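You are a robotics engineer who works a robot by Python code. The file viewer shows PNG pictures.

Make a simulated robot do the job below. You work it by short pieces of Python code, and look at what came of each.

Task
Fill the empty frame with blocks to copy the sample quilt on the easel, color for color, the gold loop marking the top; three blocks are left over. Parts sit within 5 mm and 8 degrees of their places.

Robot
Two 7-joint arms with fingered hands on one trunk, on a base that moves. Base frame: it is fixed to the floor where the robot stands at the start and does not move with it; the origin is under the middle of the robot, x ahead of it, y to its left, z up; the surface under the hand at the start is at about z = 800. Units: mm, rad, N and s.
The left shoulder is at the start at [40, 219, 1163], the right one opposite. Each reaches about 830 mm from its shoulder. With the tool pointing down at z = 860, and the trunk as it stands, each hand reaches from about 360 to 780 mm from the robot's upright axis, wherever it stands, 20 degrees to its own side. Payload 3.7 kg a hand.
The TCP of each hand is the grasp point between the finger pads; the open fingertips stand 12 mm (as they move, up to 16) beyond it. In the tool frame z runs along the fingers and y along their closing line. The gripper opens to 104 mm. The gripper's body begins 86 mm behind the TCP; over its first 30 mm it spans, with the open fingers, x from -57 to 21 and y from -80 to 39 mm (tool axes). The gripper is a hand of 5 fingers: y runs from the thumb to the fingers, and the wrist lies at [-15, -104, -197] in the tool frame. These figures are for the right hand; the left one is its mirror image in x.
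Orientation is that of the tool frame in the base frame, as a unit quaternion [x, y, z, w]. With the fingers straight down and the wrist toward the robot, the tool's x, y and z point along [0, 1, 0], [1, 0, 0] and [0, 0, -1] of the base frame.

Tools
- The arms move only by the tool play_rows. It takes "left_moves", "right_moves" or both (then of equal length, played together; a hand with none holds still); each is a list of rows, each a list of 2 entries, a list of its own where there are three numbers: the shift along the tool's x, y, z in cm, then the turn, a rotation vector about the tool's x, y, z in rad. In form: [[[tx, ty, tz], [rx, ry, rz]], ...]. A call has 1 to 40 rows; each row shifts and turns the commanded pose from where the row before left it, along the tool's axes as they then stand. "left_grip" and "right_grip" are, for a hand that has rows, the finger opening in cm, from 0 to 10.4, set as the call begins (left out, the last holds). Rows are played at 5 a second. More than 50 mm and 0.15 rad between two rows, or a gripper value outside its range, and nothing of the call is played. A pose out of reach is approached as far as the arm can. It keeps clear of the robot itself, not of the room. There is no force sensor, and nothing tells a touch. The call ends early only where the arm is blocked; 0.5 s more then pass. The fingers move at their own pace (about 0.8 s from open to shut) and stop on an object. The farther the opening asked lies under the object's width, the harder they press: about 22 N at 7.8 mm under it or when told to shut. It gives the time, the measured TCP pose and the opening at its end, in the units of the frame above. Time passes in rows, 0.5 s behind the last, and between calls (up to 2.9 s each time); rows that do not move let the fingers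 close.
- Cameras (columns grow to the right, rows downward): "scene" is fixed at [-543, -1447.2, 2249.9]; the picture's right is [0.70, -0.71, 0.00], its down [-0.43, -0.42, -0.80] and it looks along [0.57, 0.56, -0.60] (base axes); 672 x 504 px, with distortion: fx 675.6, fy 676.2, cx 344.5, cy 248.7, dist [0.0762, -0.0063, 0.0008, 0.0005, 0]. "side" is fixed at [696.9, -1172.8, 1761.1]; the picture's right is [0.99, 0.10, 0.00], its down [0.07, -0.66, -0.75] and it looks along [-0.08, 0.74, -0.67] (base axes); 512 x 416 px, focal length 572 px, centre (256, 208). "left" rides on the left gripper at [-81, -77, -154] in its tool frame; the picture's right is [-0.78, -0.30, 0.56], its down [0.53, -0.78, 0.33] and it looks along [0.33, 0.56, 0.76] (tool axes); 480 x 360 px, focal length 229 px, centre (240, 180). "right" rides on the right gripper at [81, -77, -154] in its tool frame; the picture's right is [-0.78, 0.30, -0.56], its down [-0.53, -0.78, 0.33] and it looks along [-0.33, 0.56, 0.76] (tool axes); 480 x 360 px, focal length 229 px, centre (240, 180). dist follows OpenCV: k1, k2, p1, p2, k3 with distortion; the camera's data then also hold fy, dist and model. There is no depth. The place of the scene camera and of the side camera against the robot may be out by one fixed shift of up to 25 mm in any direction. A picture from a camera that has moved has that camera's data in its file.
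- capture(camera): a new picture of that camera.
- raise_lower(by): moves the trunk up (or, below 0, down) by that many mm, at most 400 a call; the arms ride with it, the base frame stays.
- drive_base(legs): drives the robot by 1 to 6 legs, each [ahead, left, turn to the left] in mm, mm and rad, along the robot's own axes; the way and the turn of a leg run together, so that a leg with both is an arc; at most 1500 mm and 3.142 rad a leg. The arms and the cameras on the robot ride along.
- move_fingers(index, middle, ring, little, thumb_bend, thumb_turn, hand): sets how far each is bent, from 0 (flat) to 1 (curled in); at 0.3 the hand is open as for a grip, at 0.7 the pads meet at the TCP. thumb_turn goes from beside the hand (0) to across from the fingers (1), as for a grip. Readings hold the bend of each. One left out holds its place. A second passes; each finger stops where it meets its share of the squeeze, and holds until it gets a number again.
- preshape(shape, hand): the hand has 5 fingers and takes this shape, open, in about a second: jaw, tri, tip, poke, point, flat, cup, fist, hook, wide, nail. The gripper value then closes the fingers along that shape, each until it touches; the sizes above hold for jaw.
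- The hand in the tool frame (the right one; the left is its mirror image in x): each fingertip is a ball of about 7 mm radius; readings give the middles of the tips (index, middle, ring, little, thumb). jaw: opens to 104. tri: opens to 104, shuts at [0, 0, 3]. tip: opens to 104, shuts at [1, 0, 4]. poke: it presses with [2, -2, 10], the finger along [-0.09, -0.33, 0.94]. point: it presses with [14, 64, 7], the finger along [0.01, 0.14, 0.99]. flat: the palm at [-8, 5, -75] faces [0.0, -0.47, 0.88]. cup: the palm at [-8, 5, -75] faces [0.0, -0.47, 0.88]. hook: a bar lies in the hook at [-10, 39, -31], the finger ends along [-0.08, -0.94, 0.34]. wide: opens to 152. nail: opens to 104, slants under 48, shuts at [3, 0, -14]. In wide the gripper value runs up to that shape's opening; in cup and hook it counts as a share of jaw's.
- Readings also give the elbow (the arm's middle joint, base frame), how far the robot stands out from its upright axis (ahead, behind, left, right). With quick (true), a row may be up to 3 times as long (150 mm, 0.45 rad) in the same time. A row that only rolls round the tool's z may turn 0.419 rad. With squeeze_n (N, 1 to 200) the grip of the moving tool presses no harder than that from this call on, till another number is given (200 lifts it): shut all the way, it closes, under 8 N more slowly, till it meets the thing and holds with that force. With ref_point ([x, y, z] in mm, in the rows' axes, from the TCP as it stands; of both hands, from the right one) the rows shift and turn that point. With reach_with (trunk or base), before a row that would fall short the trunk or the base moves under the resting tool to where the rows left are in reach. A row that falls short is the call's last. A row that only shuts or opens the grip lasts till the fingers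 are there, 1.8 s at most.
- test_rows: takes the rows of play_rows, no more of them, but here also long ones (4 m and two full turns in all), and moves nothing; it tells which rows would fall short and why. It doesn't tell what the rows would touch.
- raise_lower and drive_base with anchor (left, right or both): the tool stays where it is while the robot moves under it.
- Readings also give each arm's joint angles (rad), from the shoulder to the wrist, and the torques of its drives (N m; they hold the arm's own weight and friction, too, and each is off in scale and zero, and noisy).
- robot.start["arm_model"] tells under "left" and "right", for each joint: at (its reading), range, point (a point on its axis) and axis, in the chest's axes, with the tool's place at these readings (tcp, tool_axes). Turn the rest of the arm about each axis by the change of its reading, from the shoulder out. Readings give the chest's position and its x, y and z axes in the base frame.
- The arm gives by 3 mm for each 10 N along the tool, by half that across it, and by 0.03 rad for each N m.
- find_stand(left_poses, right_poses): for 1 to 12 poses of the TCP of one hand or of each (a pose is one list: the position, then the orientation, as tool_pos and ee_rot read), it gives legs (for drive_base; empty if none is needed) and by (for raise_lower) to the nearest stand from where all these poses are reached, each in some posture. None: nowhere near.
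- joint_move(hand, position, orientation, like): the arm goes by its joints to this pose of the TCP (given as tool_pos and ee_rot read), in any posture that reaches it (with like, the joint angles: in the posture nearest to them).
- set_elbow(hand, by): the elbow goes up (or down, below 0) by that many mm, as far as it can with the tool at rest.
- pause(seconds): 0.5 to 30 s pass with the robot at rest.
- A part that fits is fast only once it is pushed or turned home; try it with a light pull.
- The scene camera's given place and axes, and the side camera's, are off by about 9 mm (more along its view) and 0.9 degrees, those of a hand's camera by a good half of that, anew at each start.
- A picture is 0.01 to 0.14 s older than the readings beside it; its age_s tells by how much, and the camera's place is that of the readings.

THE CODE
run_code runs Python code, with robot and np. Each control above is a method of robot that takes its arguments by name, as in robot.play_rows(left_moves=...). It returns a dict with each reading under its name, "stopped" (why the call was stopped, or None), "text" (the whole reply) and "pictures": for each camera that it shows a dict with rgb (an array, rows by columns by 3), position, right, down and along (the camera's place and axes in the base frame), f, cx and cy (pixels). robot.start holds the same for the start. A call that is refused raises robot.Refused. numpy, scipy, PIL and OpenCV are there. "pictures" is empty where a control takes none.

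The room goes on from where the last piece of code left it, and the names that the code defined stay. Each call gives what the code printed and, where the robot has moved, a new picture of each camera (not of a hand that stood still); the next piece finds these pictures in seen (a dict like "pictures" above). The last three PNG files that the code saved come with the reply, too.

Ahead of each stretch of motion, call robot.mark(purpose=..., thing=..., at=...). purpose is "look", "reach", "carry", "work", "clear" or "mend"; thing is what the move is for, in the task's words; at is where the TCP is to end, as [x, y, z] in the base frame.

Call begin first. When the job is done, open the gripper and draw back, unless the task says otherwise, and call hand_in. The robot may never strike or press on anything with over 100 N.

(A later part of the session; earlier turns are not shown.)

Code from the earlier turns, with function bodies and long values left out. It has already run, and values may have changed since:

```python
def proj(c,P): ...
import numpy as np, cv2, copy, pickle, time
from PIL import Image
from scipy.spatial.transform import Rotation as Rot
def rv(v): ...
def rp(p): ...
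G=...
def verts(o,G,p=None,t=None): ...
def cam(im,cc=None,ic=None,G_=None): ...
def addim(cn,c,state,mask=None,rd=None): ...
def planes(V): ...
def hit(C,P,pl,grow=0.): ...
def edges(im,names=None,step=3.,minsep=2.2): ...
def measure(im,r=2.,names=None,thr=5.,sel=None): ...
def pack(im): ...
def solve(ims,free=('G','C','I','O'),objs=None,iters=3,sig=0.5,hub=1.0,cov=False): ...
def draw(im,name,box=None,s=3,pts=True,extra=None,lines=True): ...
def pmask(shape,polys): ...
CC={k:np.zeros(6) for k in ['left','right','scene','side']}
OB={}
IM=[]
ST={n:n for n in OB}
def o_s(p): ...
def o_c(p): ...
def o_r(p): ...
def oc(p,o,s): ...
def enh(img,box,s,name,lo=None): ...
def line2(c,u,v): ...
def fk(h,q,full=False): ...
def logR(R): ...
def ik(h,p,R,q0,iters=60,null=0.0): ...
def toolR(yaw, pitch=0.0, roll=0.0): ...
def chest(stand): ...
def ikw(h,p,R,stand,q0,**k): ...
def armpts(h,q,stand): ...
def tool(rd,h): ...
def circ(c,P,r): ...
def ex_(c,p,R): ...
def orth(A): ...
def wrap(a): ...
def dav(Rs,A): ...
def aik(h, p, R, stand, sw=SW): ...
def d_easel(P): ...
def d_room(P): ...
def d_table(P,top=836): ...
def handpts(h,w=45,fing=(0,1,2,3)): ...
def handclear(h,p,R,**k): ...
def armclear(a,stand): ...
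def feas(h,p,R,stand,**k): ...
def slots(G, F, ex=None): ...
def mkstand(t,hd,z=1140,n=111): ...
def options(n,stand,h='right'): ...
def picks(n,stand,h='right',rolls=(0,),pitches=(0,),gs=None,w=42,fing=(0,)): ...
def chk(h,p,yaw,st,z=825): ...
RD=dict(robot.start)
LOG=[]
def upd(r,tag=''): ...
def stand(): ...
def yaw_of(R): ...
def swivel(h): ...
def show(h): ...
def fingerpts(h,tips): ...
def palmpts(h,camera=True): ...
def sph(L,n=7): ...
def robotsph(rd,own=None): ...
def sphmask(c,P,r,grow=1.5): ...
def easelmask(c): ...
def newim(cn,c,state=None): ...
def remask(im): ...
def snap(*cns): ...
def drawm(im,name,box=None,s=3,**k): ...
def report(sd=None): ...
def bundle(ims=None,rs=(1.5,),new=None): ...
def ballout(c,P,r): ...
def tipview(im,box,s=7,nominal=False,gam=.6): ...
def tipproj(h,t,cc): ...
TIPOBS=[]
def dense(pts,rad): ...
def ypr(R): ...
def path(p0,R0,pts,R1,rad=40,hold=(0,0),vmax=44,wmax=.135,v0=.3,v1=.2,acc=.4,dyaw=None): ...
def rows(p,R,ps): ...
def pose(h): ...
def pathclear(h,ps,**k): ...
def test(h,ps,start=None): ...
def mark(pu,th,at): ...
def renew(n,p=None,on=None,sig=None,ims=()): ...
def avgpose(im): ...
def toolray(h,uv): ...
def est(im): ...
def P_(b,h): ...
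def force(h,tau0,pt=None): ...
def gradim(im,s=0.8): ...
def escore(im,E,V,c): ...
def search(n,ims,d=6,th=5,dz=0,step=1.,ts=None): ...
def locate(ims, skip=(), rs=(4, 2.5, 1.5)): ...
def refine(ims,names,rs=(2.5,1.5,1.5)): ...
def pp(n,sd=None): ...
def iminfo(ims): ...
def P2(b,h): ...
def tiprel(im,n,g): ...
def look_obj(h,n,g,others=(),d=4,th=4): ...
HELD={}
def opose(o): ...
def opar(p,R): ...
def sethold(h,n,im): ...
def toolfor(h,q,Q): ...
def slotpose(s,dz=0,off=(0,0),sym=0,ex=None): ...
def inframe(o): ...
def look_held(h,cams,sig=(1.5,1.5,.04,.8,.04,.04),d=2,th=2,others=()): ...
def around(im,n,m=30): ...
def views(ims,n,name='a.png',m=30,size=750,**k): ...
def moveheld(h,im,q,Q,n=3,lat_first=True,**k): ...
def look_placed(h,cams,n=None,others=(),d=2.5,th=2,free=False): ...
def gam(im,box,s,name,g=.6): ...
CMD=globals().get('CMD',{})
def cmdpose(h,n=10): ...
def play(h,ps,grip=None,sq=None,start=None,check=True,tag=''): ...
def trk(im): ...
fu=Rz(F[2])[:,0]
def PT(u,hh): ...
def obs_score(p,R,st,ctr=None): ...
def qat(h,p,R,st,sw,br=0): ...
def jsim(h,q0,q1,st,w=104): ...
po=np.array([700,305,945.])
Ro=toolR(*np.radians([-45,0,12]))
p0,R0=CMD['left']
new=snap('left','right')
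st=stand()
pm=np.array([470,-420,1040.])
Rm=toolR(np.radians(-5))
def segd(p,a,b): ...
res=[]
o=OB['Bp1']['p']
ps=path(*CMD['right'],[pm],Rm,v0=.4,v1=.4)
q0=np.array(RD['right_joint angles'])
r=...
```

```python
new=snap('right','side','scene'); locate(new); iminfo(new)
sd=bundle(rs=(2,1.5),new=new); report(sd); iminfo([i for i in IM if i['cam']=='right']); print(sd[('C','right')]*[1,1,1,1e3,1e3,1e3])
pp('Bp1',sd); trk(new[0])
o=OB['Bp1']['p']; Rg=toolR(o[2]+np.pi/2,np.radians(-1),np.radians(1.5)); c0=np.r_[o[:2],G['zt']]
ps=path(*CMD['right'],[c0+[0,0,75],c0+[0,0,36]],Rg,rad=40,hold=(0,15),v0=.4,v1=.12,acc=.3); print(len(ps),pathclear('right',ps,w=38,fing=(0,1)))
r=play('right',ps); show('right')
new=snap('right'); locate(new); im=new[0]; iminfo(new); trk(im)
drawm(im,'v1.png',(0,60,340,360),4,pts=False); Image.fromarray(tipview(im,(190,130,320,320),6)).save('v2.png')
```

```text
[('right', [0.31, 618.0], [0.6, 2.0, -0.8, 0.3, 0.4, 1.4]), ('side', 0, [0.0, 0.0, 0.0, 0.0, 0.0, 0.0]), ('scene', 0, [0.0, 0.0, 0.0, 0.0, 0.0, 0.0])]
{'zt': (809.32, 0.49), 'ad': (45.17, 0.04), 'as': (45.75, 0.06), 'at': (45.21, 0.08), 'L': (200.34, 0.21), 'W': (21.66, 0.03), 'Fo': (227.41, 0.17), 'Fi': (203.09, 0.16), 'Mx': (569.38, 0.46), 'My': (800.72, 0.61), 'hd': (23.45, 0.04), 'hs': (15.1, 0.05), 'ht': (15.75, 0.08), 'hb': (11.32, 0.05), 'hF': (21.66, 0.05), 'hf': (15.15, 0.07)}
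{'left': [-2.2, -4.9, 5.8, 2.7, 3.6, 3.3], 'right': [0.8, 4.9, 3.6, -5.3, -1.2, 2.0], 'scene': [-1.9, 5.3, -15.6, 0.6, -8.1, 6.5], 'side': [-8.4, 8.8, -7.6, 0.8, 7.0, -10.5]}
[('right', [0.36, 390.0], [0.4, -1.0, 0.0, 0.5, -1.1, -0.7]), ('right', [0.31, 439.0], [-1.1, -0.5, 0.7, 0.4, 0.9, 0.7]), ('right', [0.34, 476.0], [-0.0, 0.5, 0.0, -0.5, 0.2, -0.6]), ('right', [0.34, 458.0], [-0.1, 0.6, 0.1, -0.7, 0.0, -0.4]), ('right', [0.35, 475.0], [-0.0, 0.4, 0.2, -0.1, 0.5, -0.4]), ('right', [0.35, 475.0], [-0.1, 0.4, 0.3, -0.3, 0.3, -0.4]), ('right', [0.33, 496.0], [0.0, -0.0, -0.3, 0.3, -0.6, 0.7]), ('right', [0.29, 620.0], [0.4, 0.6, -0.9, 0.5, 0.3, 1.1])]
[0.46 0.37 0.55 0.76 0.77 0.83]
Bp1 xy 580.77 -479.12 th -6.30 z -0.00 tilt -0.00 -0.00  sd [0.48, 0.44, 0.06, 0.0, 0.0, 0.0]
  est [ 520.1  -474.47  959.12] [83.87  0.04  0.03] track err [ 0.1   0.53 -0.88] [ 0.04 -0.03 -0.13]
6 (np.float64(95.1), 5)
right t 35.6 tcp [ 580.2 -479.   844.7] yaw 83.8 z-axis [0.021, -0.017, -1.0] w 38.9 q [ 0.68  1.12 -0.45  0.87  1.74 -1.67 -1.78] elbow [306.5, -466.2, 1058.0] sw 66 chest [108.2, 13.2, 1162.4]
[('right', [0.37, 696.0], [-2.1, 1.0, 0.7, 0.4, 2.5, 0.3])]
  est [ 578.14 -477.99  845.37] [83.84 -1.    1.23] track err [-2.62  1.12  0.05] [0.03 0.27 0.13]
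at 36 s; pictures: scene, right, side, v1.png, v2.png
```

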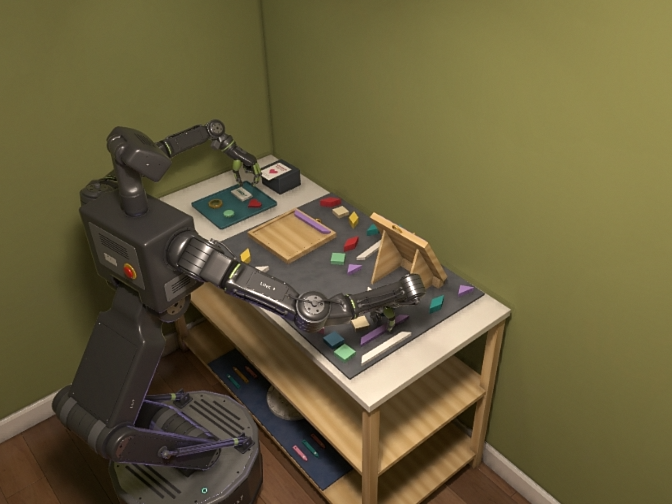

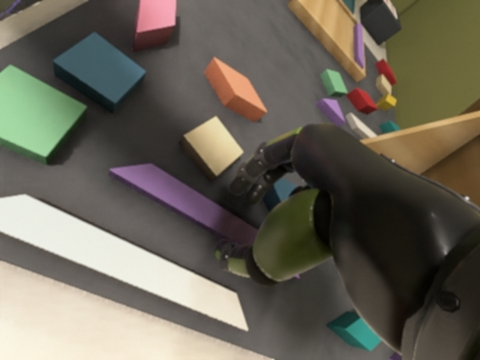

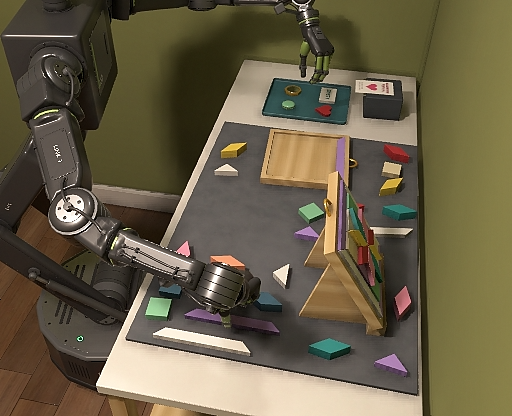

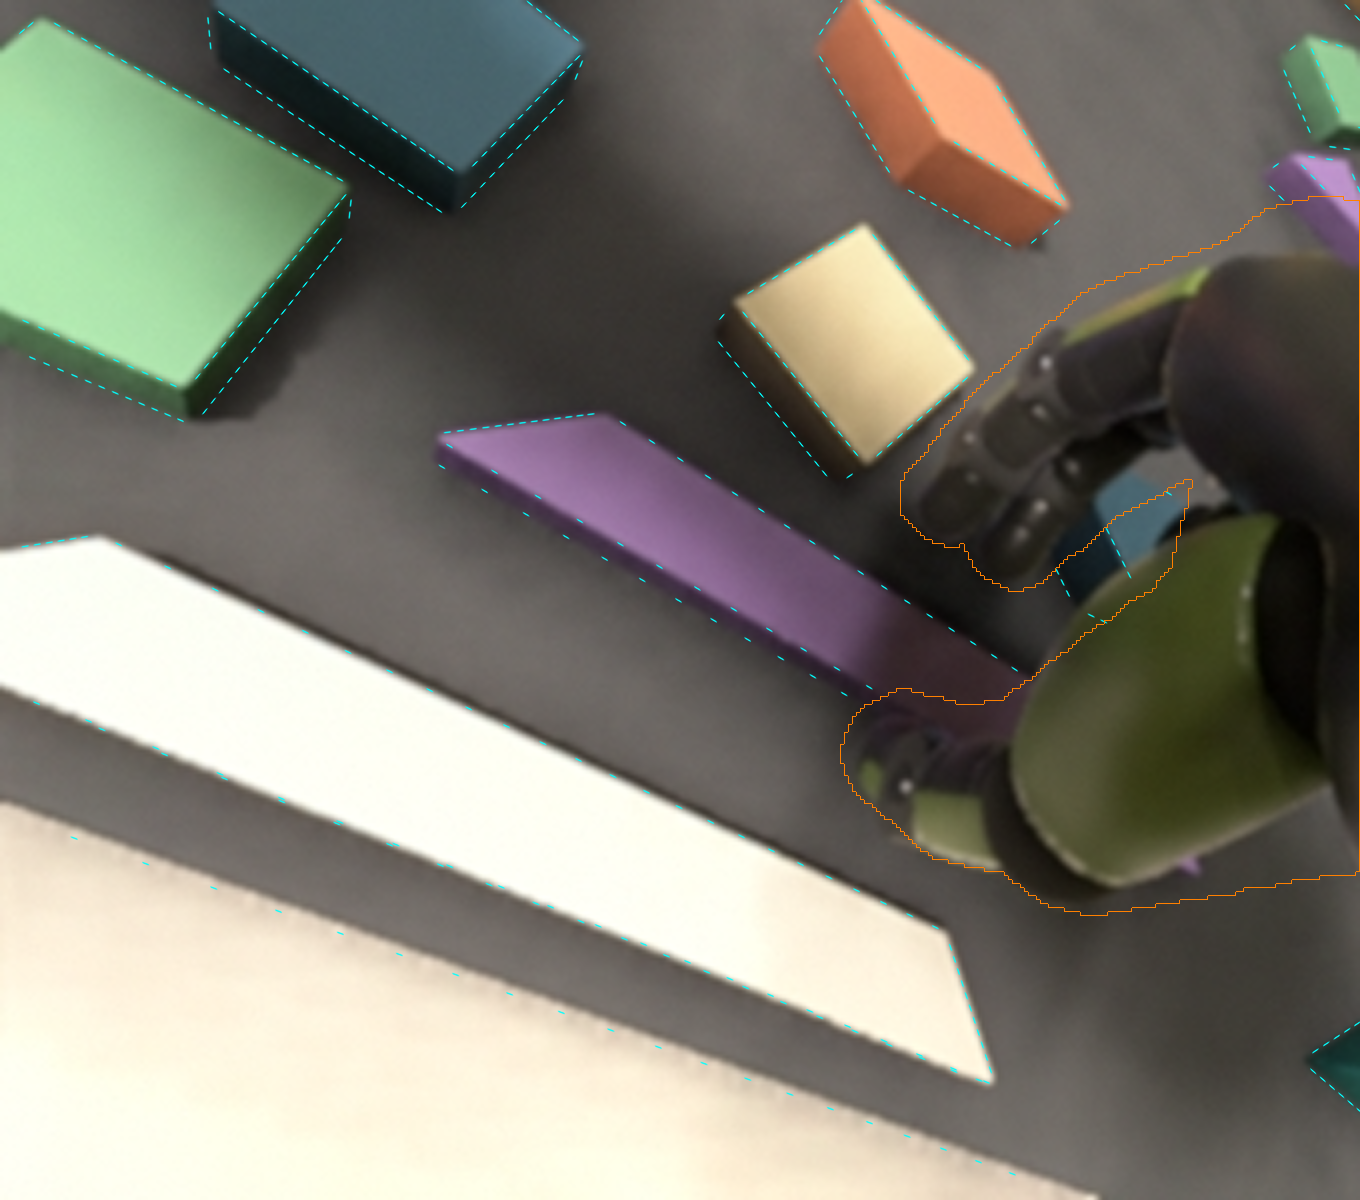

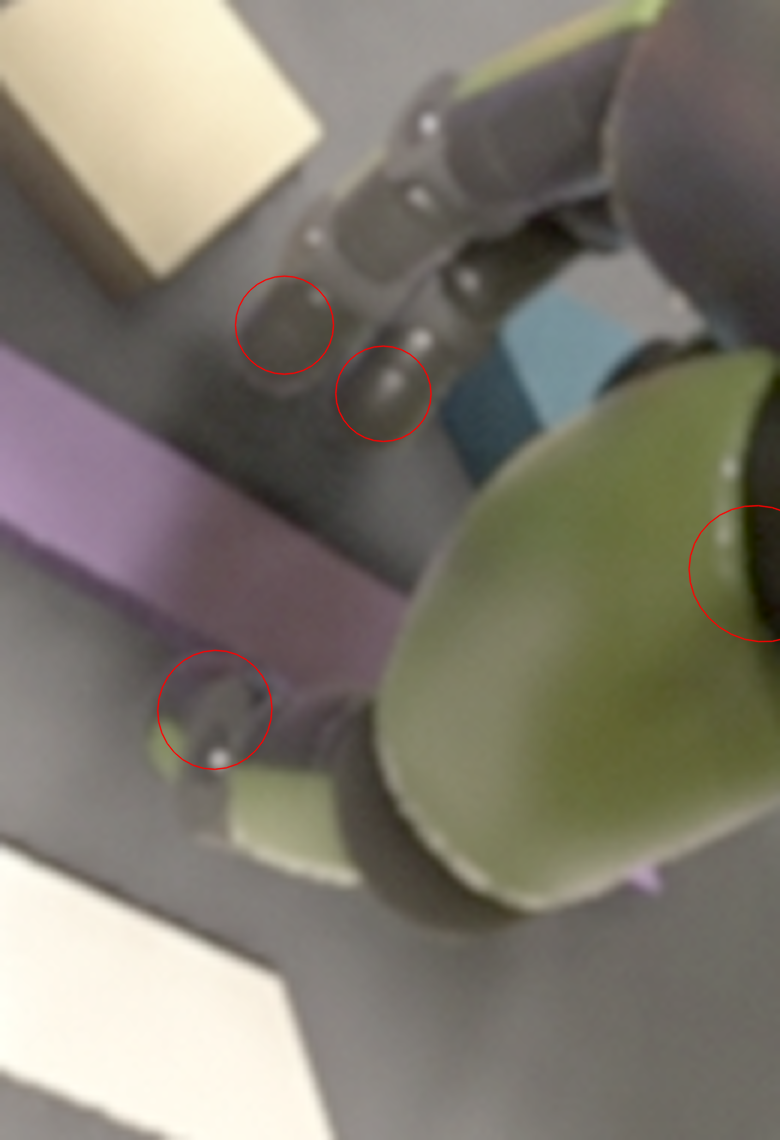

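```python
ft=np.array(RD['right_fingertips'])
for t_,p_ in zip(ft[[0,1,4]],[(285,343),(386,401),(207,712)]): TIPOBS.append(('right',t_,np.array(oc(p_,(190,130),6)),1.2))
sd=bundle(rs=(2,1.5),new=new); report(sd); iminfo([i for i in IM if i['cam']=='right'])
print([(tipproj(h,t_,CC[h])-uv).round(1).tolist() for h,t_,uv,s in TIPOBS]); pp('Bp1',sd); trk(im)
# residual pattern
def resid(im):
    c=cam(im); out=[]
    for e in im['E']:
        V=verts(OB[e['k']],G,t=e['t']); r=((proj(c,V[e['a']]+e['ts'][:,None]*(V[e['b']]-V[e['a']]))-e['m'])*e['nr']).sum(1); out.append((e['n'],e['t'],e['a'],e['b'],len(r),round(float(np.median(r)),2),round(float(r.std()),2)))
    return out
print([x for x in resid(im) if x[4]>5])
```

```text
{'zt': (809.36, 0.46), 'ad': (45.18, 0.04), 'as': (45.66, 0.05), 'at': (45.24, 0.08), 'L': (200.35, 0.19), 'W': (21.66, 0.03), 'Fo': (227.45, 0.16), 'Fi': (203.13, 0.15), 'Mx': (569.45, 0.42), 'My': (800.77, 0.56), 'hd': (23.44, 0.04), 'hs': (15.11, 0.05), 'ht': (15.71, 0.08), 'hb': (11.34, 0.05), 'hF': (21.63, 0.05), 'hf': (15.12, 0.07)}
{'left': [-2.2, -5.0, 5.8, 2.1, 3.4, 2.6], 'right': [1.2, 4.7, 3.6, -4.8, -1.8, 1.3], 'scene': [0.1, 5.0, -15.8, 0.6, -8.9, 5.9], 'side': [-6.8, 8.9, -8.0, 0.8, 6.1, -11.2]}
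[('right', [0.37, 390.0], [0.6, -1.0, -0.1, 0.1, -1.1, -0.8]), ('right', [0.32, 439.0], [-1.0, -0.5, 0.6, 0.1, 0.8, 0.6]), ('right', [0.34, 476.0], [0.1, 0.5, -0.1, -0.8, 0.2, -0.6]), ('right', [0.36, 458.0], [-0.0, 0.6, -0.0, -1.0, -0.0, -0.4]), ('right', [0.35, 475.0], [0.1, 0.4, 0.1, -0.4, 0.5, -0.5]), ('right', [0.35, 475.0], [0.0, 0.4, 0.2, -0.6, 0.2, -0.4]), ('right', [0.33, 496.0], [0.1, -0.1, -0.4, 0.0, -0.6, 0.7]), ('right', [0.31, 620.0], [0.9, 0.1, -0.9, 0.3, 0.2, 1.1]), ('right', [0.26, 699.0], [-1.5, 0.5, 0.6, 0.2, 2.3, 0.2])]
[[-0.3, -0.1], [-0.6, 1.4], [-2.0, -3.7], [-0.8, 0.7], [-0.4, 2.7], [2.5, -3.8], [0.3, -0.0], [0.5, -0.1], [-1.4, 1.2], [0.2, -0.6], [-0.3, 0.9], [1.8, 1.3]]
Bp1 xy 581.58 -479.29 th -6.22 z -0.00 tilt -0.00 -0.00  sd [0.39, 0.35, 0.06, 0.0, 0.0, 0.0]
  est [ 578.72 -478.53  845.33] [83.83 -1.01  1.24] track err [-2.04  0.59  0.01] [0.01 0.26 0.13]
[('Sg1', 's', 0, 1, 11, 0.06, 0.07), ('Sg1', 's', 4, 5, 12, 0.21, 0.17), ('Sg1', 's', 1, 2, 20, 0.14, 0.1), ('Sg1', 's', 2, 3, 24, 0.09, 0.07), ('Sb', 's', 0, 1, 23, 0.02, 0.08), ('Sb', 's', 4, 5, 22, 0.22, 0.2), ('Sb', 's', 1, 2, 13, 0.26, 0.09), ('Sb', 's', 2, 3, 20, -0.09, 0.03), ('Sb', 's', 3, 0, 15, 0.15, 0.06), ('Sc1', 's', 0, 1, 15, -0.06, 0.09), ('Sc1', 's', 4, 5, 6, -0.11, 0.21), ('Sc1', 's', 1, 2, 10, -0.09, 0.08), ('Sc1', 's', 2, 3, 13, -0.23, 0.02), ('Sc1', 's', 3, 0, 10, -0.13, 0.03), ('Dp1', 'd', 2, 3, 11, -0.09, 0.06), ('Dp1', 'd', 6, 7, 8, -0.4, 0.34), ('Do', 'd', 0, 1, 12, -0.22, 0.11), ('Do', 'd', 4, 5, 11, 0.03, 0.09), ('Do', 'd', 1, 2, 10, -0.37, 0.05), ('Do', 'd', 5, 6, 10, -0.11, 0.08), ('Do', 'd', 2, 3, 11, -0.36, 0.05), ('Do', 'd', 3, 0, 12, -0.24, 0.03), ('Bp1', 'b', 1, 2, 17, -0.01, 0.08), ('Bp1', 'b', 2, 3, 13, 0.08, 0.04), ('Bp1', 'b', 3, 0, 12, -0.07, 0.05), ('Bp1',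 'b', 7, 4, 12, 0.03, 0.13), ('Bw1', 'b', 0, 1, 11, -0.09, 0.02), ('Bw1', 'b', 1, 2, 24, 0.03, 0.05), ('Bw1', 'b', 2, 3, 6, 0.16, 0.05), ('Dt1', 'd', 0, 1, 9, -0.14, 0.08), ('Dt1', 'd', 4, 5, 9, 0.23, 0.04), ('Dt1', 'd', 7, 4, 7, 0.21, 0.1), ('Sg2', 's', 3, 0, 6, -0.35, 0.05), ('Sg2', 's', 7, 4, 6, 0.41, 0.07), ('Bp2', 'b', 1, 2, 9, -0.13, 0.11), ('Bp2', 'b', 5, 6, 9, -0.07, 0.13), ('Bp2', 'b', 3, 0, 12, -0.75, 0.53), ('F', 'F', 0, 1, 7, -0.51, 0.97), ('F', 'F', 2, 3, 22, -0.32, 0.05), ('F', 'F', 6, 7, 24, 1.06, 0.17), ('F', 'I', 2, 3, 12, 0.49, 0.21), ('M', 'M', 0, 1, 12, 1.54, 0.1), ('M', 'M', 1, 2, 7, 0.5, 0.48), ('M', 'M', 2, 3, 7, 0.68, 0.12), ('M', 'M', 3, 0, 6, 0.38, 0.06)]
at 36 s; pictures: none, as the robot has not moved
```

```python
ST.pop('M',None)
for i in IM:
    i['state'].pop('M',None); i['E']=[e for e in (i['E'] or []) if e['n']!='M']
NAME={'Bp':'purple border block','Bw':'white border block','Tw':'white triangle','Tp':'purple triangle','Sc':'cream square','Sg':'green square','Dt':'teal diamond','Dp':'pink diamond','Dr':'red diamond','Dy':'yellow diamond'}
def descend(h,pt,Rt,n=None,**k):
    p0,R0=CMD[h]; dz=p0[2]-pt[2]; w=logR(Rt@R0.T); st_=[]; 
    rem=[x for x in (22,10,4,1.3) if x<dz-3]+[0]
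    ps=[]
    for i,x in enumerate(rem):
        fl=min(1,(i+1)/max(1,len(rem)-2)); ps.append((np.r_[(p0+(pt-p0)*fl)[:2],pt[2]+x],rv(w*fl)@R0))
    return play(h,ps,**k)
o=OB['Bp1']['p']; Rg=toolR(o[2]+np.pi/2,np.radians(-1.5),np.radians(.8)); c0=np.r_[o[:2],G['zt']]
descend('right',c0+[1,-.3,12.4],Rg); show('right')
im=look_obj('right','Bp1',90,d=1,th=1); trk(im)
```

```text
right t 36.7 tcp [ 582.6 -479.3  822.1] yaw 83.8 z-axis [0.011, -0.027, -1.0] w 38.9 q [ 0.69  1.08 -0.46  0.8   1.71 -1.65 -1.82] elbow [313.0, -457.7, 1052.8] sw 68 chest [108.1, 13.2, 1162.4]
[('right', [0.29, 673.0], [-0.2, 0.2, -1.8, 1.0, 2.2, 1.0])]
Bp1 xy 581.73 -479.24 th -6.13 z -0.00 tilt -0.00 -0.00  sd [0.13, 0.11, 0.1, 0.0, 0.0, 0.0]
est [ 582.39 -479.14  820.29] [83.84 -1.56  0.64] tips (along pinch, left, up) [[26.7, 8.6, 6.0], [26.2, -10.1, 6.3], [-27.3, -0.6, 8.5]]
  est [ 582.39 -479.14  820.29] [83.84 -1.56  0.64] track err [-0.19  0.45 -1.48] [-0.04  0.16  0.05]
at 37 s; pictures: scene, right, side
```

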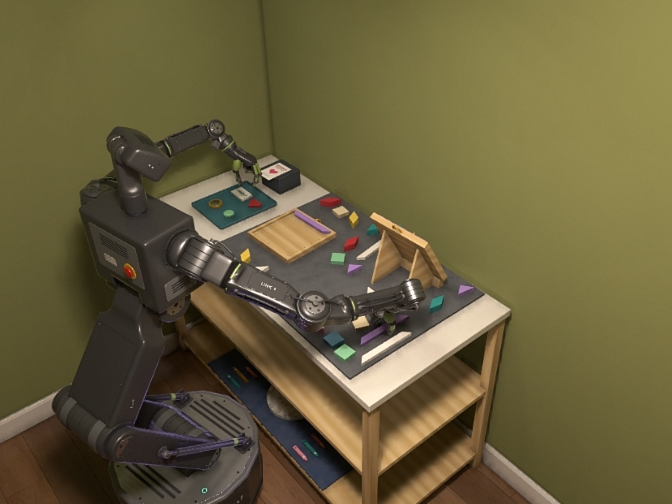

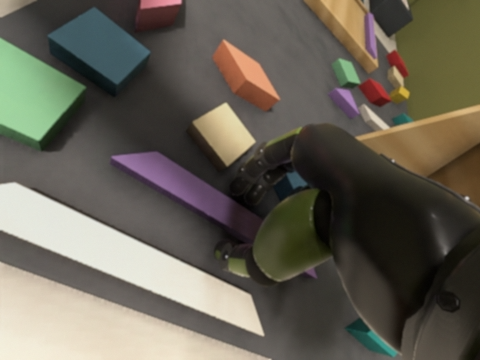

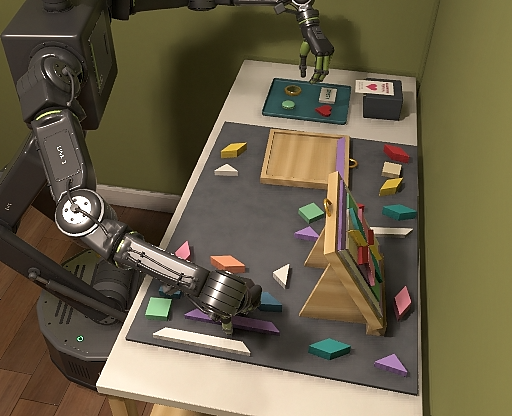

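```python
print(force('right',np.array(LOG[-2][1]['right_joint torques']),np.array([0,26,10])))
Rg=toolR(o[2]+np.pi/2,np.radians(1.2),np.radians(.8)); pt=c0+[.7,-.3,13.4]
play('right',[(pt,Rg),(pt,Rg)]); 
im=look_obj('right','Bp1',90,d=1,th=1); trk(im); print(RD['right_tool_pos']); print(force('right',np.array(LOG[-3][1]['right_joint torques']),np.array([0,26,10])))
r=play('right',[CMD['right']],grip=0,sq=4); show('right'); print(r['right_fingertips'])
im=look_obj('right','Bp1',90,d=2,th=2); trk(im)
views([im],'Bp1','v1.png',size=1200)
```

```text
(array([ 0.45, -0.14,  0.53]), array([ 0.41, -0.12, -0.33, -0.06, -0.05, -0.03, -0.02]))
[('right', [0.29, 655.0], [-2.0, 0.8, -0.7, 1.2, 3.2, 0.5])]
Bp1 xy 581.72 -479.30 th -6.18 z 0.00 tilt -0.00 -0.00  sd [0.14, 0.12, 0.11, 0.0, 0.0, 0.0]
est [ 580.31 -478.51  822.99] [83.84  1.    0.67] tips (along pinch, left, up) [[27.3, 10.8, 9.9], [26.9, -7.9, 10.2], [-26.7, 1.5, 9.9]]
  est [ 580.31 -478.51  822.99] [83.84  1.    0.67] track err [-1.97  1.08  0.22] [-0.19  0.15  0.05]
[582.3, -479.3, 823.7]
(array([ 0.13, -0.52,  0.16]), array([ 0.45, -0.02, -0.59,  0.01, -0.03, -0.01,  0.01]))
right t 39.1 tcp [ 582.3 -479.4  824. ] yaw 83.8 z-axis [0.015, 0.017, -1.0] w 15.8 q [ 0.71  1.06 -0.46  0.75  1.72 -1.68 -1.86] elbow [316.3, -457.3, 1050.0] sw 66 chest [108.1, 13.2, 1162.4]
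[[7.1, 13.6, 3.8], [-7.9, 13.7, 2.9], [-24.8, -7.8, -59.2], [-36.3, -8.0, -65.6], [0.4, -19.2, 3.2]]
[('right', [0.28, 651.0], [-2.0, 0.7, -0.6, 1.2, 3.1, 0.4])]
Bp1 xy 581.45 -482.19 th -5.51 z 0.00 tilt -0.00 -0.00  sd [0.13, 0.13, 0.11, 0.0, 0.0, 0.0]
est [ 580.31 -478.67  823.39] [83.8   0.96  0.68] tips (along pinch, left, up) [[17.1, 8.4, 10.4], [17.0, -6.6, 11.5], [-15.7, 2.1, 10.5]]
  est [ 580.31 -478.67  823.39] [83.8   0.96  0.68] track err [-1.97  0.92  0.63] [-0.23  0.15  0.01]
at 39 s; pictures: scene, right, side, v1.png
```

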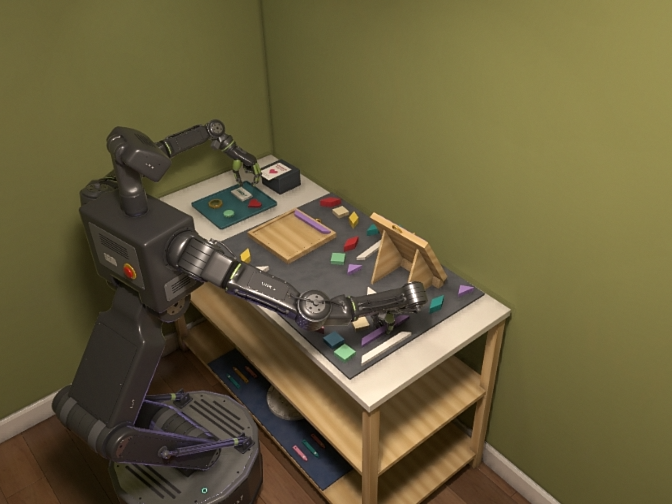

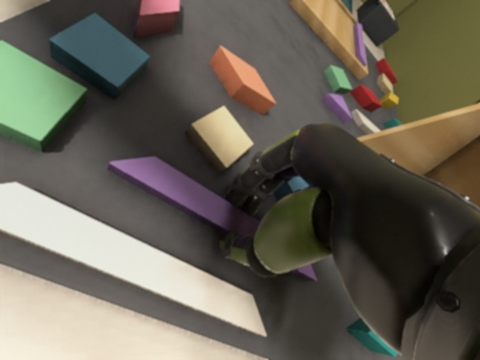

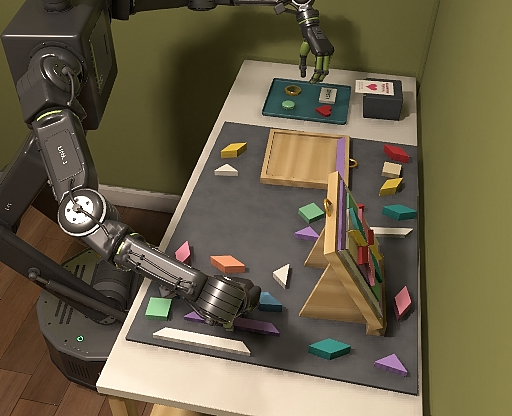

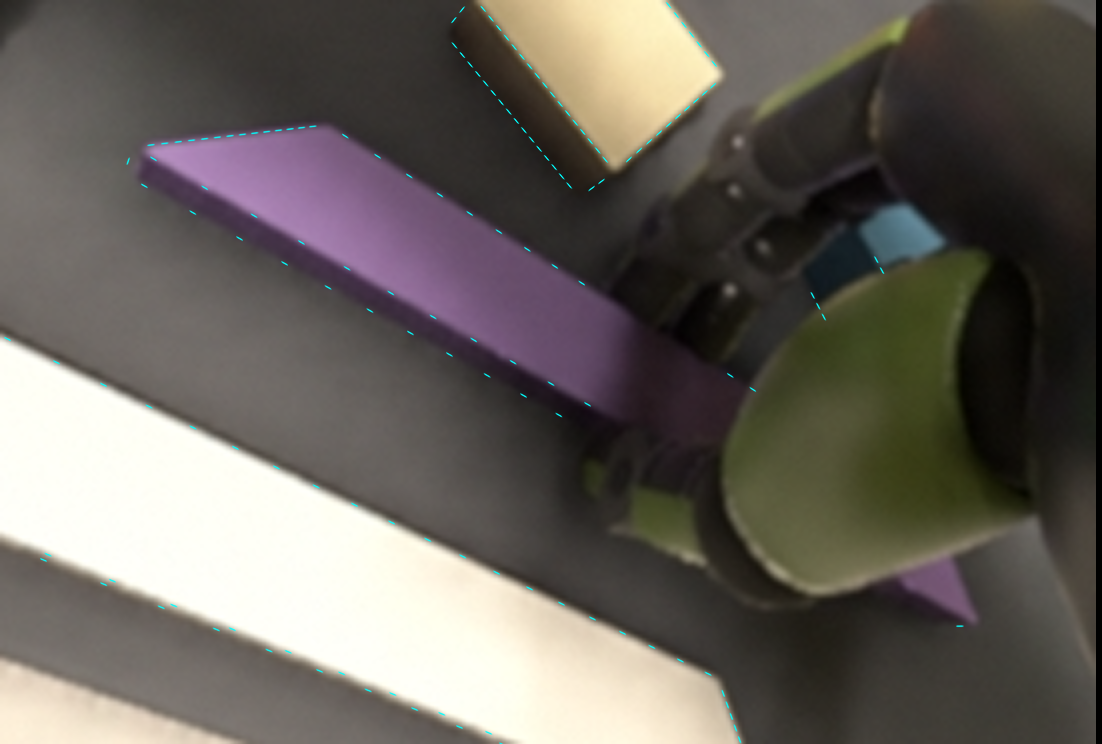

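```python
sethold('right','Bp1',im); print(HELD['right']['t'])
q,Q=slotpose('Bbot',dz=6.6+5,off=(1.4,0)); pt,Rt=toolfor('right',q,Q); print(pt,np.degrees(ypr(Rt)))
mark('carry','purple border block',pt)
p0,R0=CMD['right']; play('right',[(p0+[0,0,z],R0) for z in(3,12,26)]); show('right'); print(RD['right_fingertips'])
new=look_held('right',('right','side'),d=0); trk(new[0]); print(HELD['right']['t'])
views(new,'Bp1','v1.png',size=850)
```

```text
[-1.35 -3.61 13.99]
[624.71  86.55 850.11] [-2.42  0.96  0.68]
right t 40.1 tcp [ 582.7 -480.3  847.4] yaw 83.8 z-axis [0.015, 0.017, -1.0] w 15.7 q [ 0.72  1.1  -0.44  0.8   1.73 -1.71 -1.81] elbow [316.6, -462.9, 1059.0] sw 66 chest [108.0, 13.2, 1162.4]
[[7.1, 13.6, 3.8], [-7.9, 13.7, 2.9], [-24.7, -5.1, -62.6], [-36.4, -7.5, -68.4], [-0.3, -20.6, 2.8]]
[('right', [0.29, 654.0], [-0.6, 0.5, -0.5, 0.1, 3.0, 0.9]), ('side', [0.13, 547.0], [0.0, 0.0, 0.0, 0.0, 0.0, 0.0])]
Bp1 xy 581.72 -481.83 th -5.17 z 834.24 tilt 0.95 1.03  sd [0.16, 0.35, 0.34, 0.52, 0.57, 0.58]
  vs predicted [-1.57  1.52  0.34  1.42  1.03  1.13]
  est [ 582.13 -479.8   846.85] [83.8   0.88  0.79] track err [-0.15 -0.21 -1.91] [-0.32  0.05  0.01]
[ 0.37 -2.25 12.57]
at 40 s; pictures: scene, right, side, v1.png
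```

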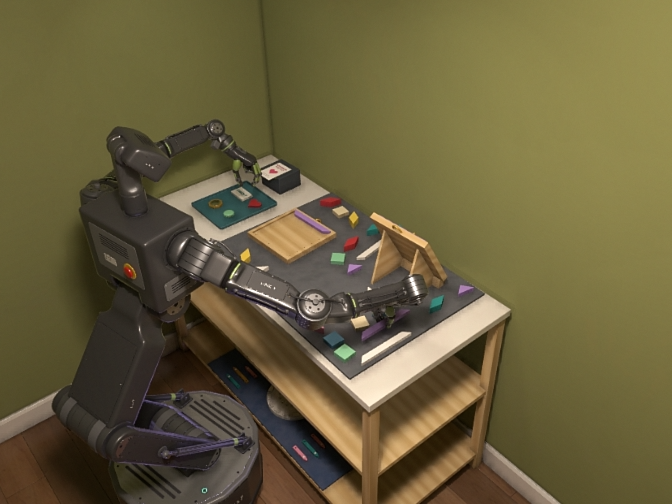

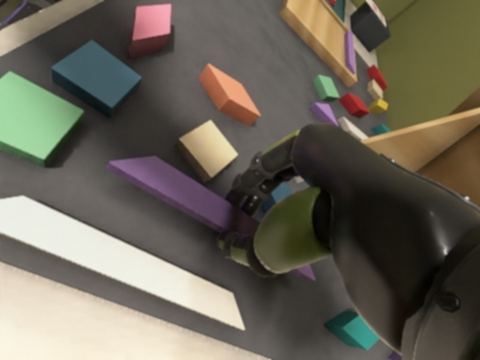

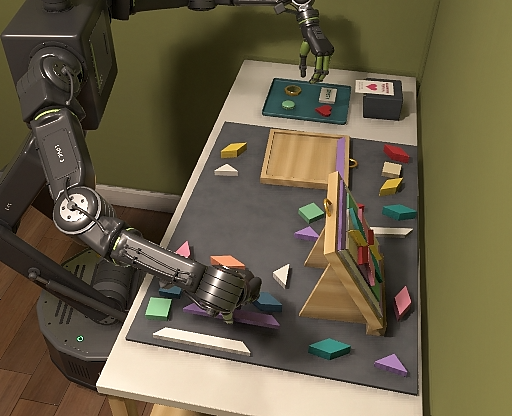

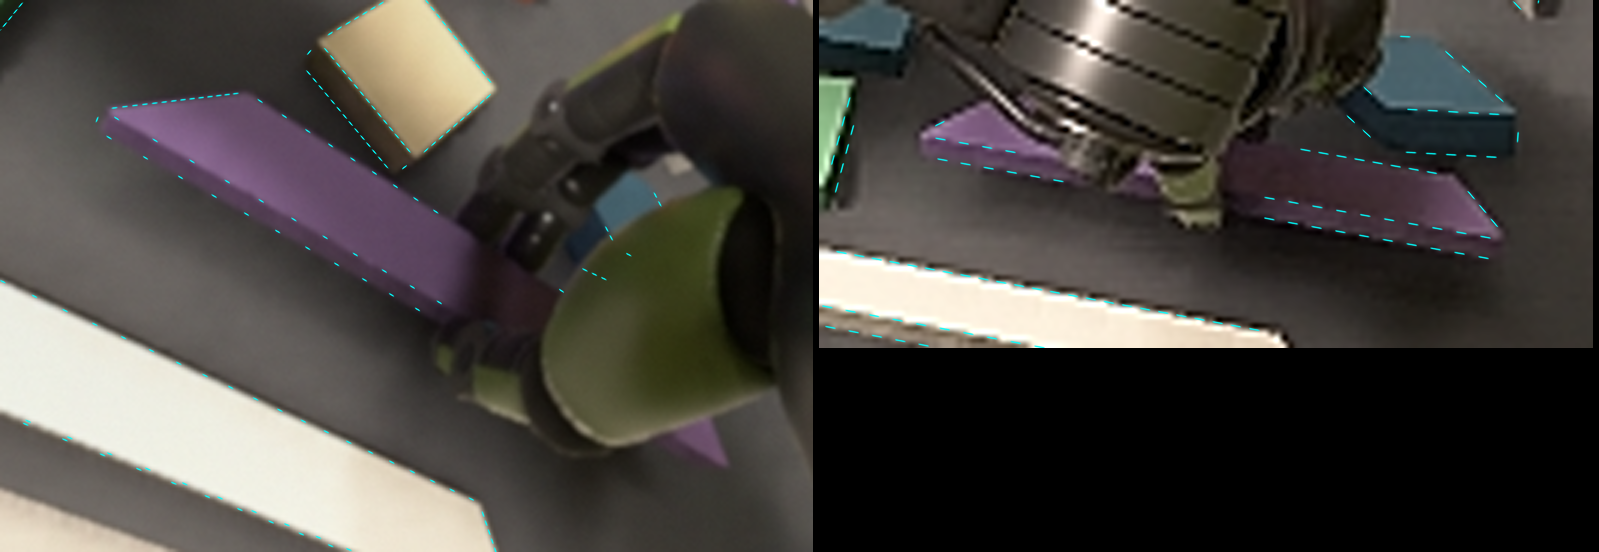

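```python
sethold('right','Bp1',im)
p0,R0=CMD['right']
ps=path(p0,R0,[p0+[0,10,28],pt+[0,-10,28],pt],Rt,rad=[20,22],hold=(10,25),v0=.3,v1=.1,acc=.3); print(len(ps),pathclear('right',ps,w=25,fing=(0,1)))
play('right',ps); show('right'); print(RD['right_fingertips'])
new=look_held('right',('right','left','side'),sig=(1.5,1.5,.04,.5,.02,.02)); trk(new[0]); print(HELD['right']['t']); print(inframe(OB[ST['Bp1']]).round(2))
views(new[:2],'Bp1','v1.png',size=850)
```

```text
17 (np.float64(84.1), 6)
right t 44.5 tcp [626.4  86.  850.3] yaw -2.3 z-axis [0.02, -0.012, -1.0] w 16.5 q [ 0.8   0.07 -0.97  1.59  0.1  -1.7   1.08] elbow [402.0, -176.9, 948.9] sw 40 chest [108.1, 15.7, 1162.4]
[[9.5, 13.8, 3.9], [-7.9, 13.7, 2.9], [-24.7, -5.1, -62.6], [-36.4, -7.5, -68.4], [0.6, -19.4, 2.7]]
[('right', [0.32, 335.0], [0.2, -1.0, -0.7, 0.8, 1.0, -0.3]), ('left', [0.18, 534.0], [-0.6, 0.1, -0.1, -1.7, -1.0, 0.4]), ('side', [0.13, 598.0], [0.0, 0.0, 0.0, 0.0, 0.0, 0.0])]
Bp1 xy 622.18 86.38 th -92.14 z 835.81 tilt 1.41 -0.13  sd [0.14, 0.14, 0.07, 0.25, 0.19, 0.57]
  vs predicted [-1.06  2.7  -0.55  0.21  1.29 -0.1 ]
  est [626.64  85.01 849.64] [-2.29  0.99  0.55] track err [ 1.93 -1.54 -0.47] [ 0.13 -0.04  0.13]
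[ 1.32 -4.75 13.73]
[[-99.73 -99.12  20.18]
 [-77.92 -77.63  20.75]
 [-76.78  79.35  24.62]
 [-98.28 101.16  25.12]
 [-99.72 -98.84   8.84]
 [-77.9  -77.35   9.41]
 [-76.76  79.63  13.28]
 [-98.26 101.44  13.78]]
at 45 s; pictures: scene, right, side, v1.png
```

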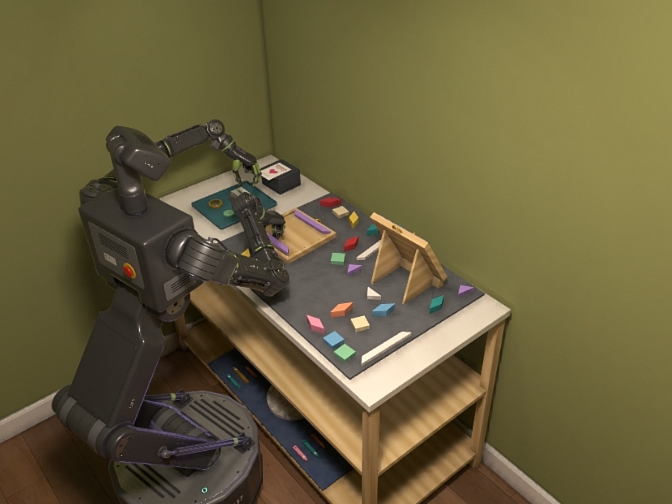

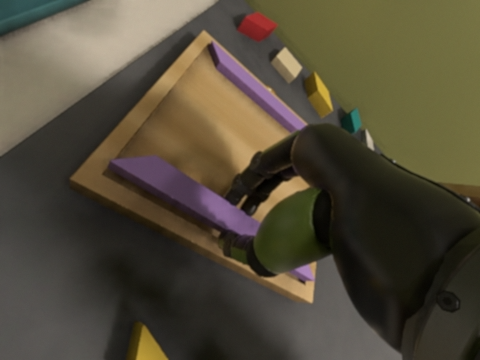

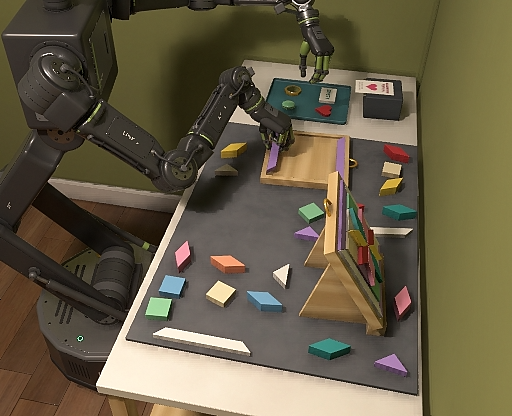

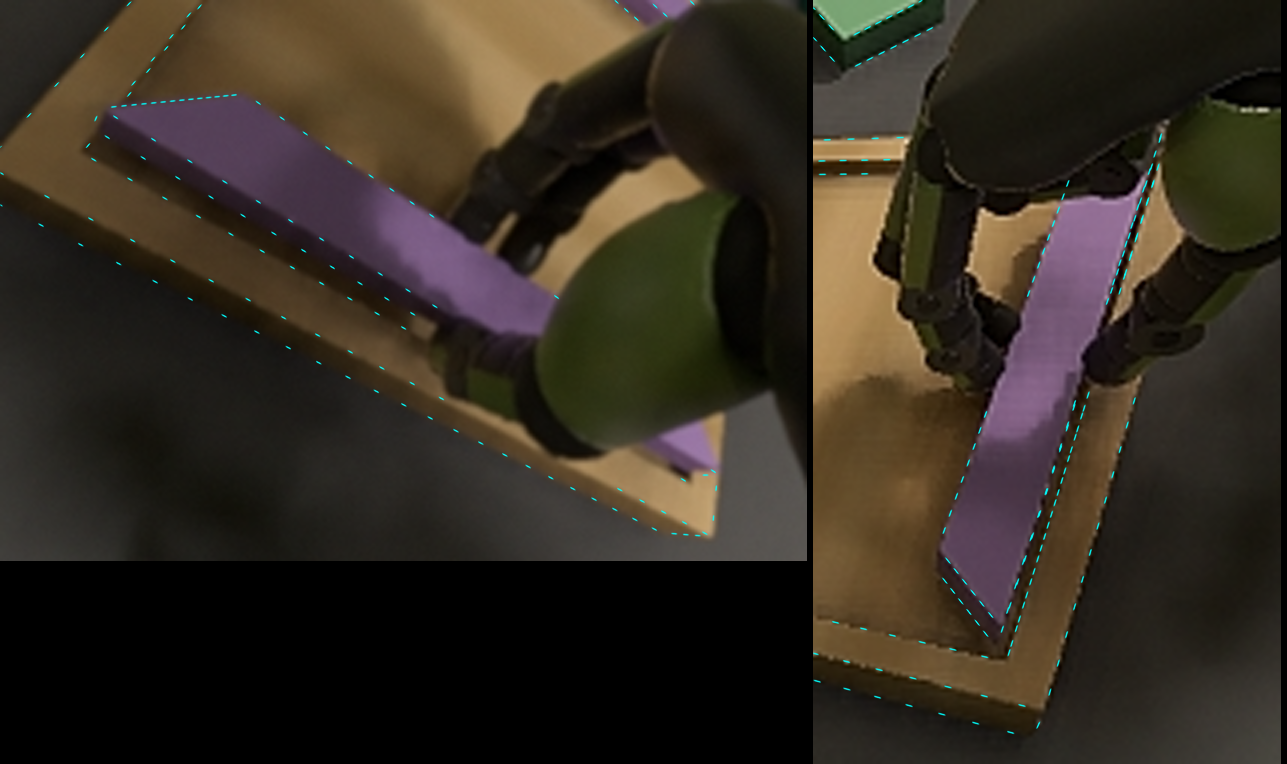

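```python
tau=np.array(RD['right_joint torques'])
q,Q=slotpose('Bbot',dz=4.3,off=(.6,0)); r=moveheld('right',new[0],q,Q,n=4); show('right'); print(force('right',tau,np.array([0,-15,10])))
new=look_held('right',('right','left'),sig=(1.5,1.5,.04,.8,.02,.02),d=0); trk(new[0]); print(HELD['right']['t']); print(inframe(OB[ST['Bp1']]).round(2))
views(new[:2],'Bp1','v1.png',size=850)
```

```text
move [-1.67 -0.8  -7.01] [-1.41  0.13  0.42]
right t 45.6 tcp [623.5  85.4 844.2] yaw -1.8 z-axis [0.015, -0.036, -0.999] w 16.5 q [ 0.8   0.07 -0.98  1.58  0.09 -1.7   1.07] elbow [401.5, -176.5, 948.9] sw 40 chest [108.1, 15.9, 1162.4]
(array([-0.07, -0.32,  0.85]), array([ 0.05, -0.12, -0.15, -0.1 , -0.03, -0.02, -0.01]))
[('right', [0.31, 312.0], [-0.3, -0.3, -0.8, 0.8, 0.5, 0.1]), ('left', [0.16, 513.0], [-0.6, 0.2, -0.1, -1.8, -1.0, 0.4])]
Bp1 xy 619.66 85.11 th -91.95 z 830.21 tilt -0.21 -0.31  sd [0.15, 0.13, 0.07, 0.32, 0.23, 0.53]
  vs predicted [ 0.93 -1.02 -0.26  0.63 -0.23 -0.46]
  est [623.24  85.13 843.44] [-1.84  0.76  1.95] track err [ 0.21 -0.61  0.33] [0.15 0.11 0.16]
[ 0.32 -3.75 13.17]
[[-101.93 -100.21   17.37]
 [ -80.19  -78.64   17.41]
 [ -79.56   78.39   16.85]
 [-101.13  100.14   16.66]
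 [-101.87 -100.25    6.02]
 [ -80.13  -78.68    6.07]
 [ -79.5    78.35    5.51]
 [-101.07  100.1     5.31]]
at 46 s; pictures: scene, right, side, v1.png
```

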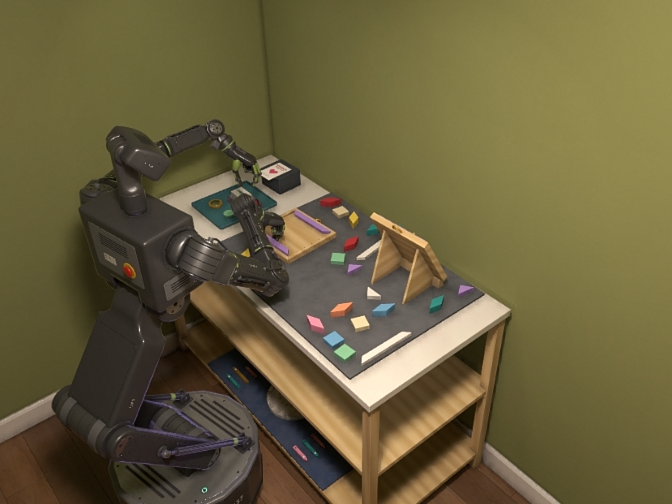

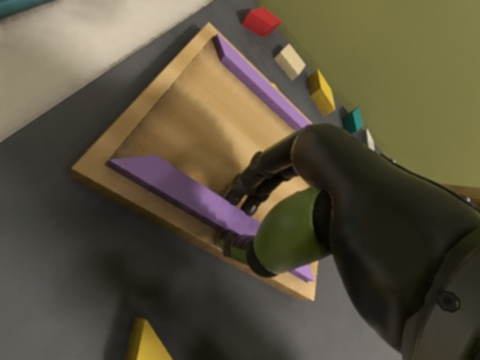

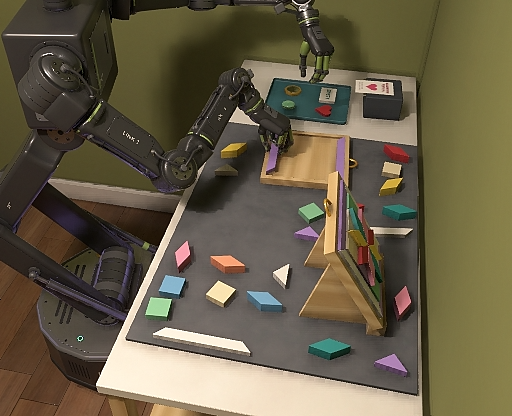

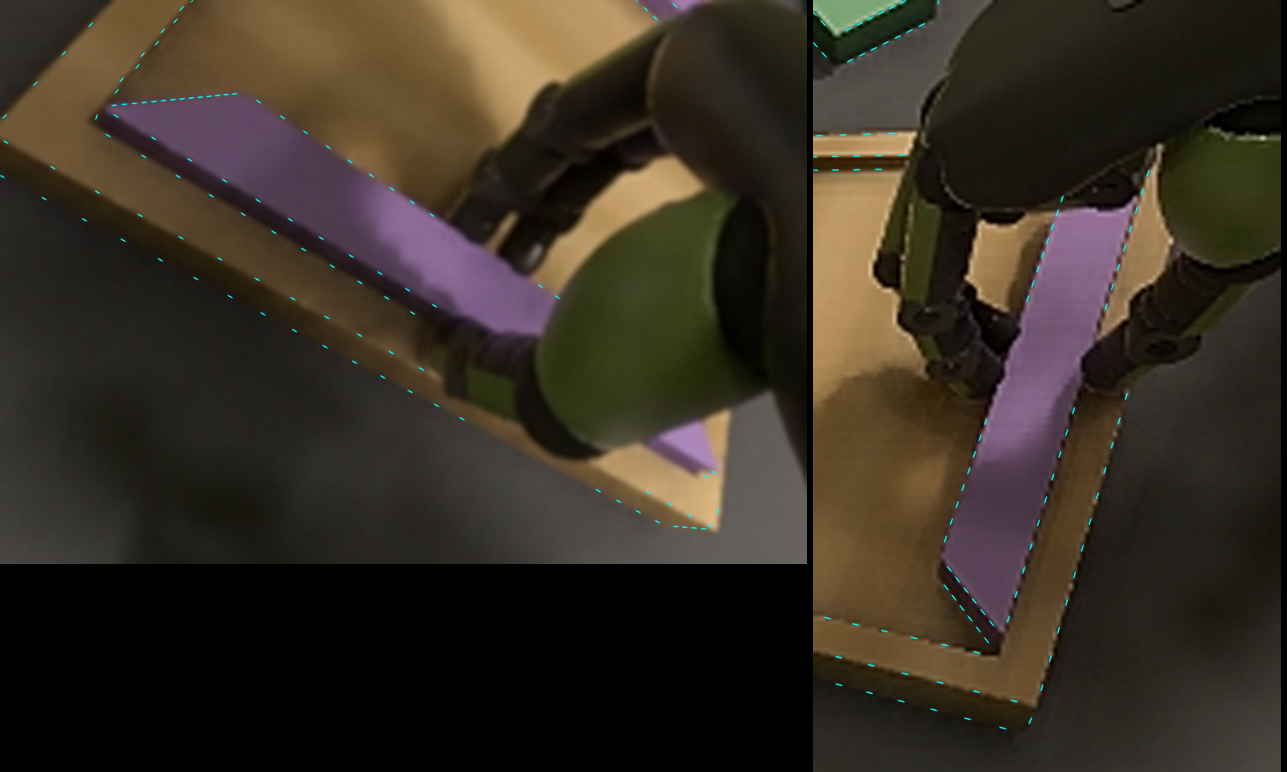

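```python
q,Q=slotpose('Bbot',dz=3.6,off=(.5,0)); r=moveheld('right',new[0],q,Q,n=3); show('right'); print(force('right',tau,np.array([0,-15,10])))
new=look_held('right',('right','left'),sig=(1.5,1.5,.04,.8,.02,.02),d=0); trk(new[0]); print(HELD['right']['t']); print(inframe(OB[ST['Bp1']]).round(2))
views(new[:2],'Bp1','v1.png',size=850)
```

```text
move [ 0.78  0.06 -2.15] [0.21 0.31 0.23]
right t 46.6 tcp [623.   85.6 843.6] yaw -1.8 z-axis [0.012, -0.033, -0.999] w 17.2 q [ 0.8   0.06 -0.98  1.57  0.09 -1.69  1.07] elbow [404.4, -176.9, 946.7] sw 40 chest [107.1, 15.3, 1162.8]
(array([-2.6 , -1.49,  5.88]), array([ 0.68, -0.24, -0.04, -0.9 ,  0.13, -0.03, -0.11]))
[('right', [0.32, 317.0], [-0.0, 0.1, -0.3, 1.9, 0.1, 0.8]), ('left', [0.15, 513.0], [0.4, 0.6, 0.3, -0.6, -1.2, -0.2])]
Bp1 xy 619.48 85.61 th -91.06 z 831.22 tilt 0.01 -0.02  sd [0.15, 0.12, 0.08, 0.34, 0.25, 0.53]
  vs predicted [ 0.11 -0.13  0.84  1.14  0.17  0.17]
  est [622.96  85.72 843.27] [-1.78  0.65  1.87] track err [-0.86 -0.07  2.3 ] [ 0.01 -0.09 -0.02]
[ 0.17 -3.61 12.01]
[[-100.5   -99.92   18.05]
 [ -79.09  -78.01   18.06]
 [ -80.92   79.01   18.09]
 [-102.83  100.41   18.09]
 [-100.49  -99.92    6.7 ]
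 [ -79.09  -78.01    6.72]
 [ -80.92   79.01    6.75]
 [-102.83  100.42    6.75]]
at 47 s; pictures: scene, side, v1.png
```

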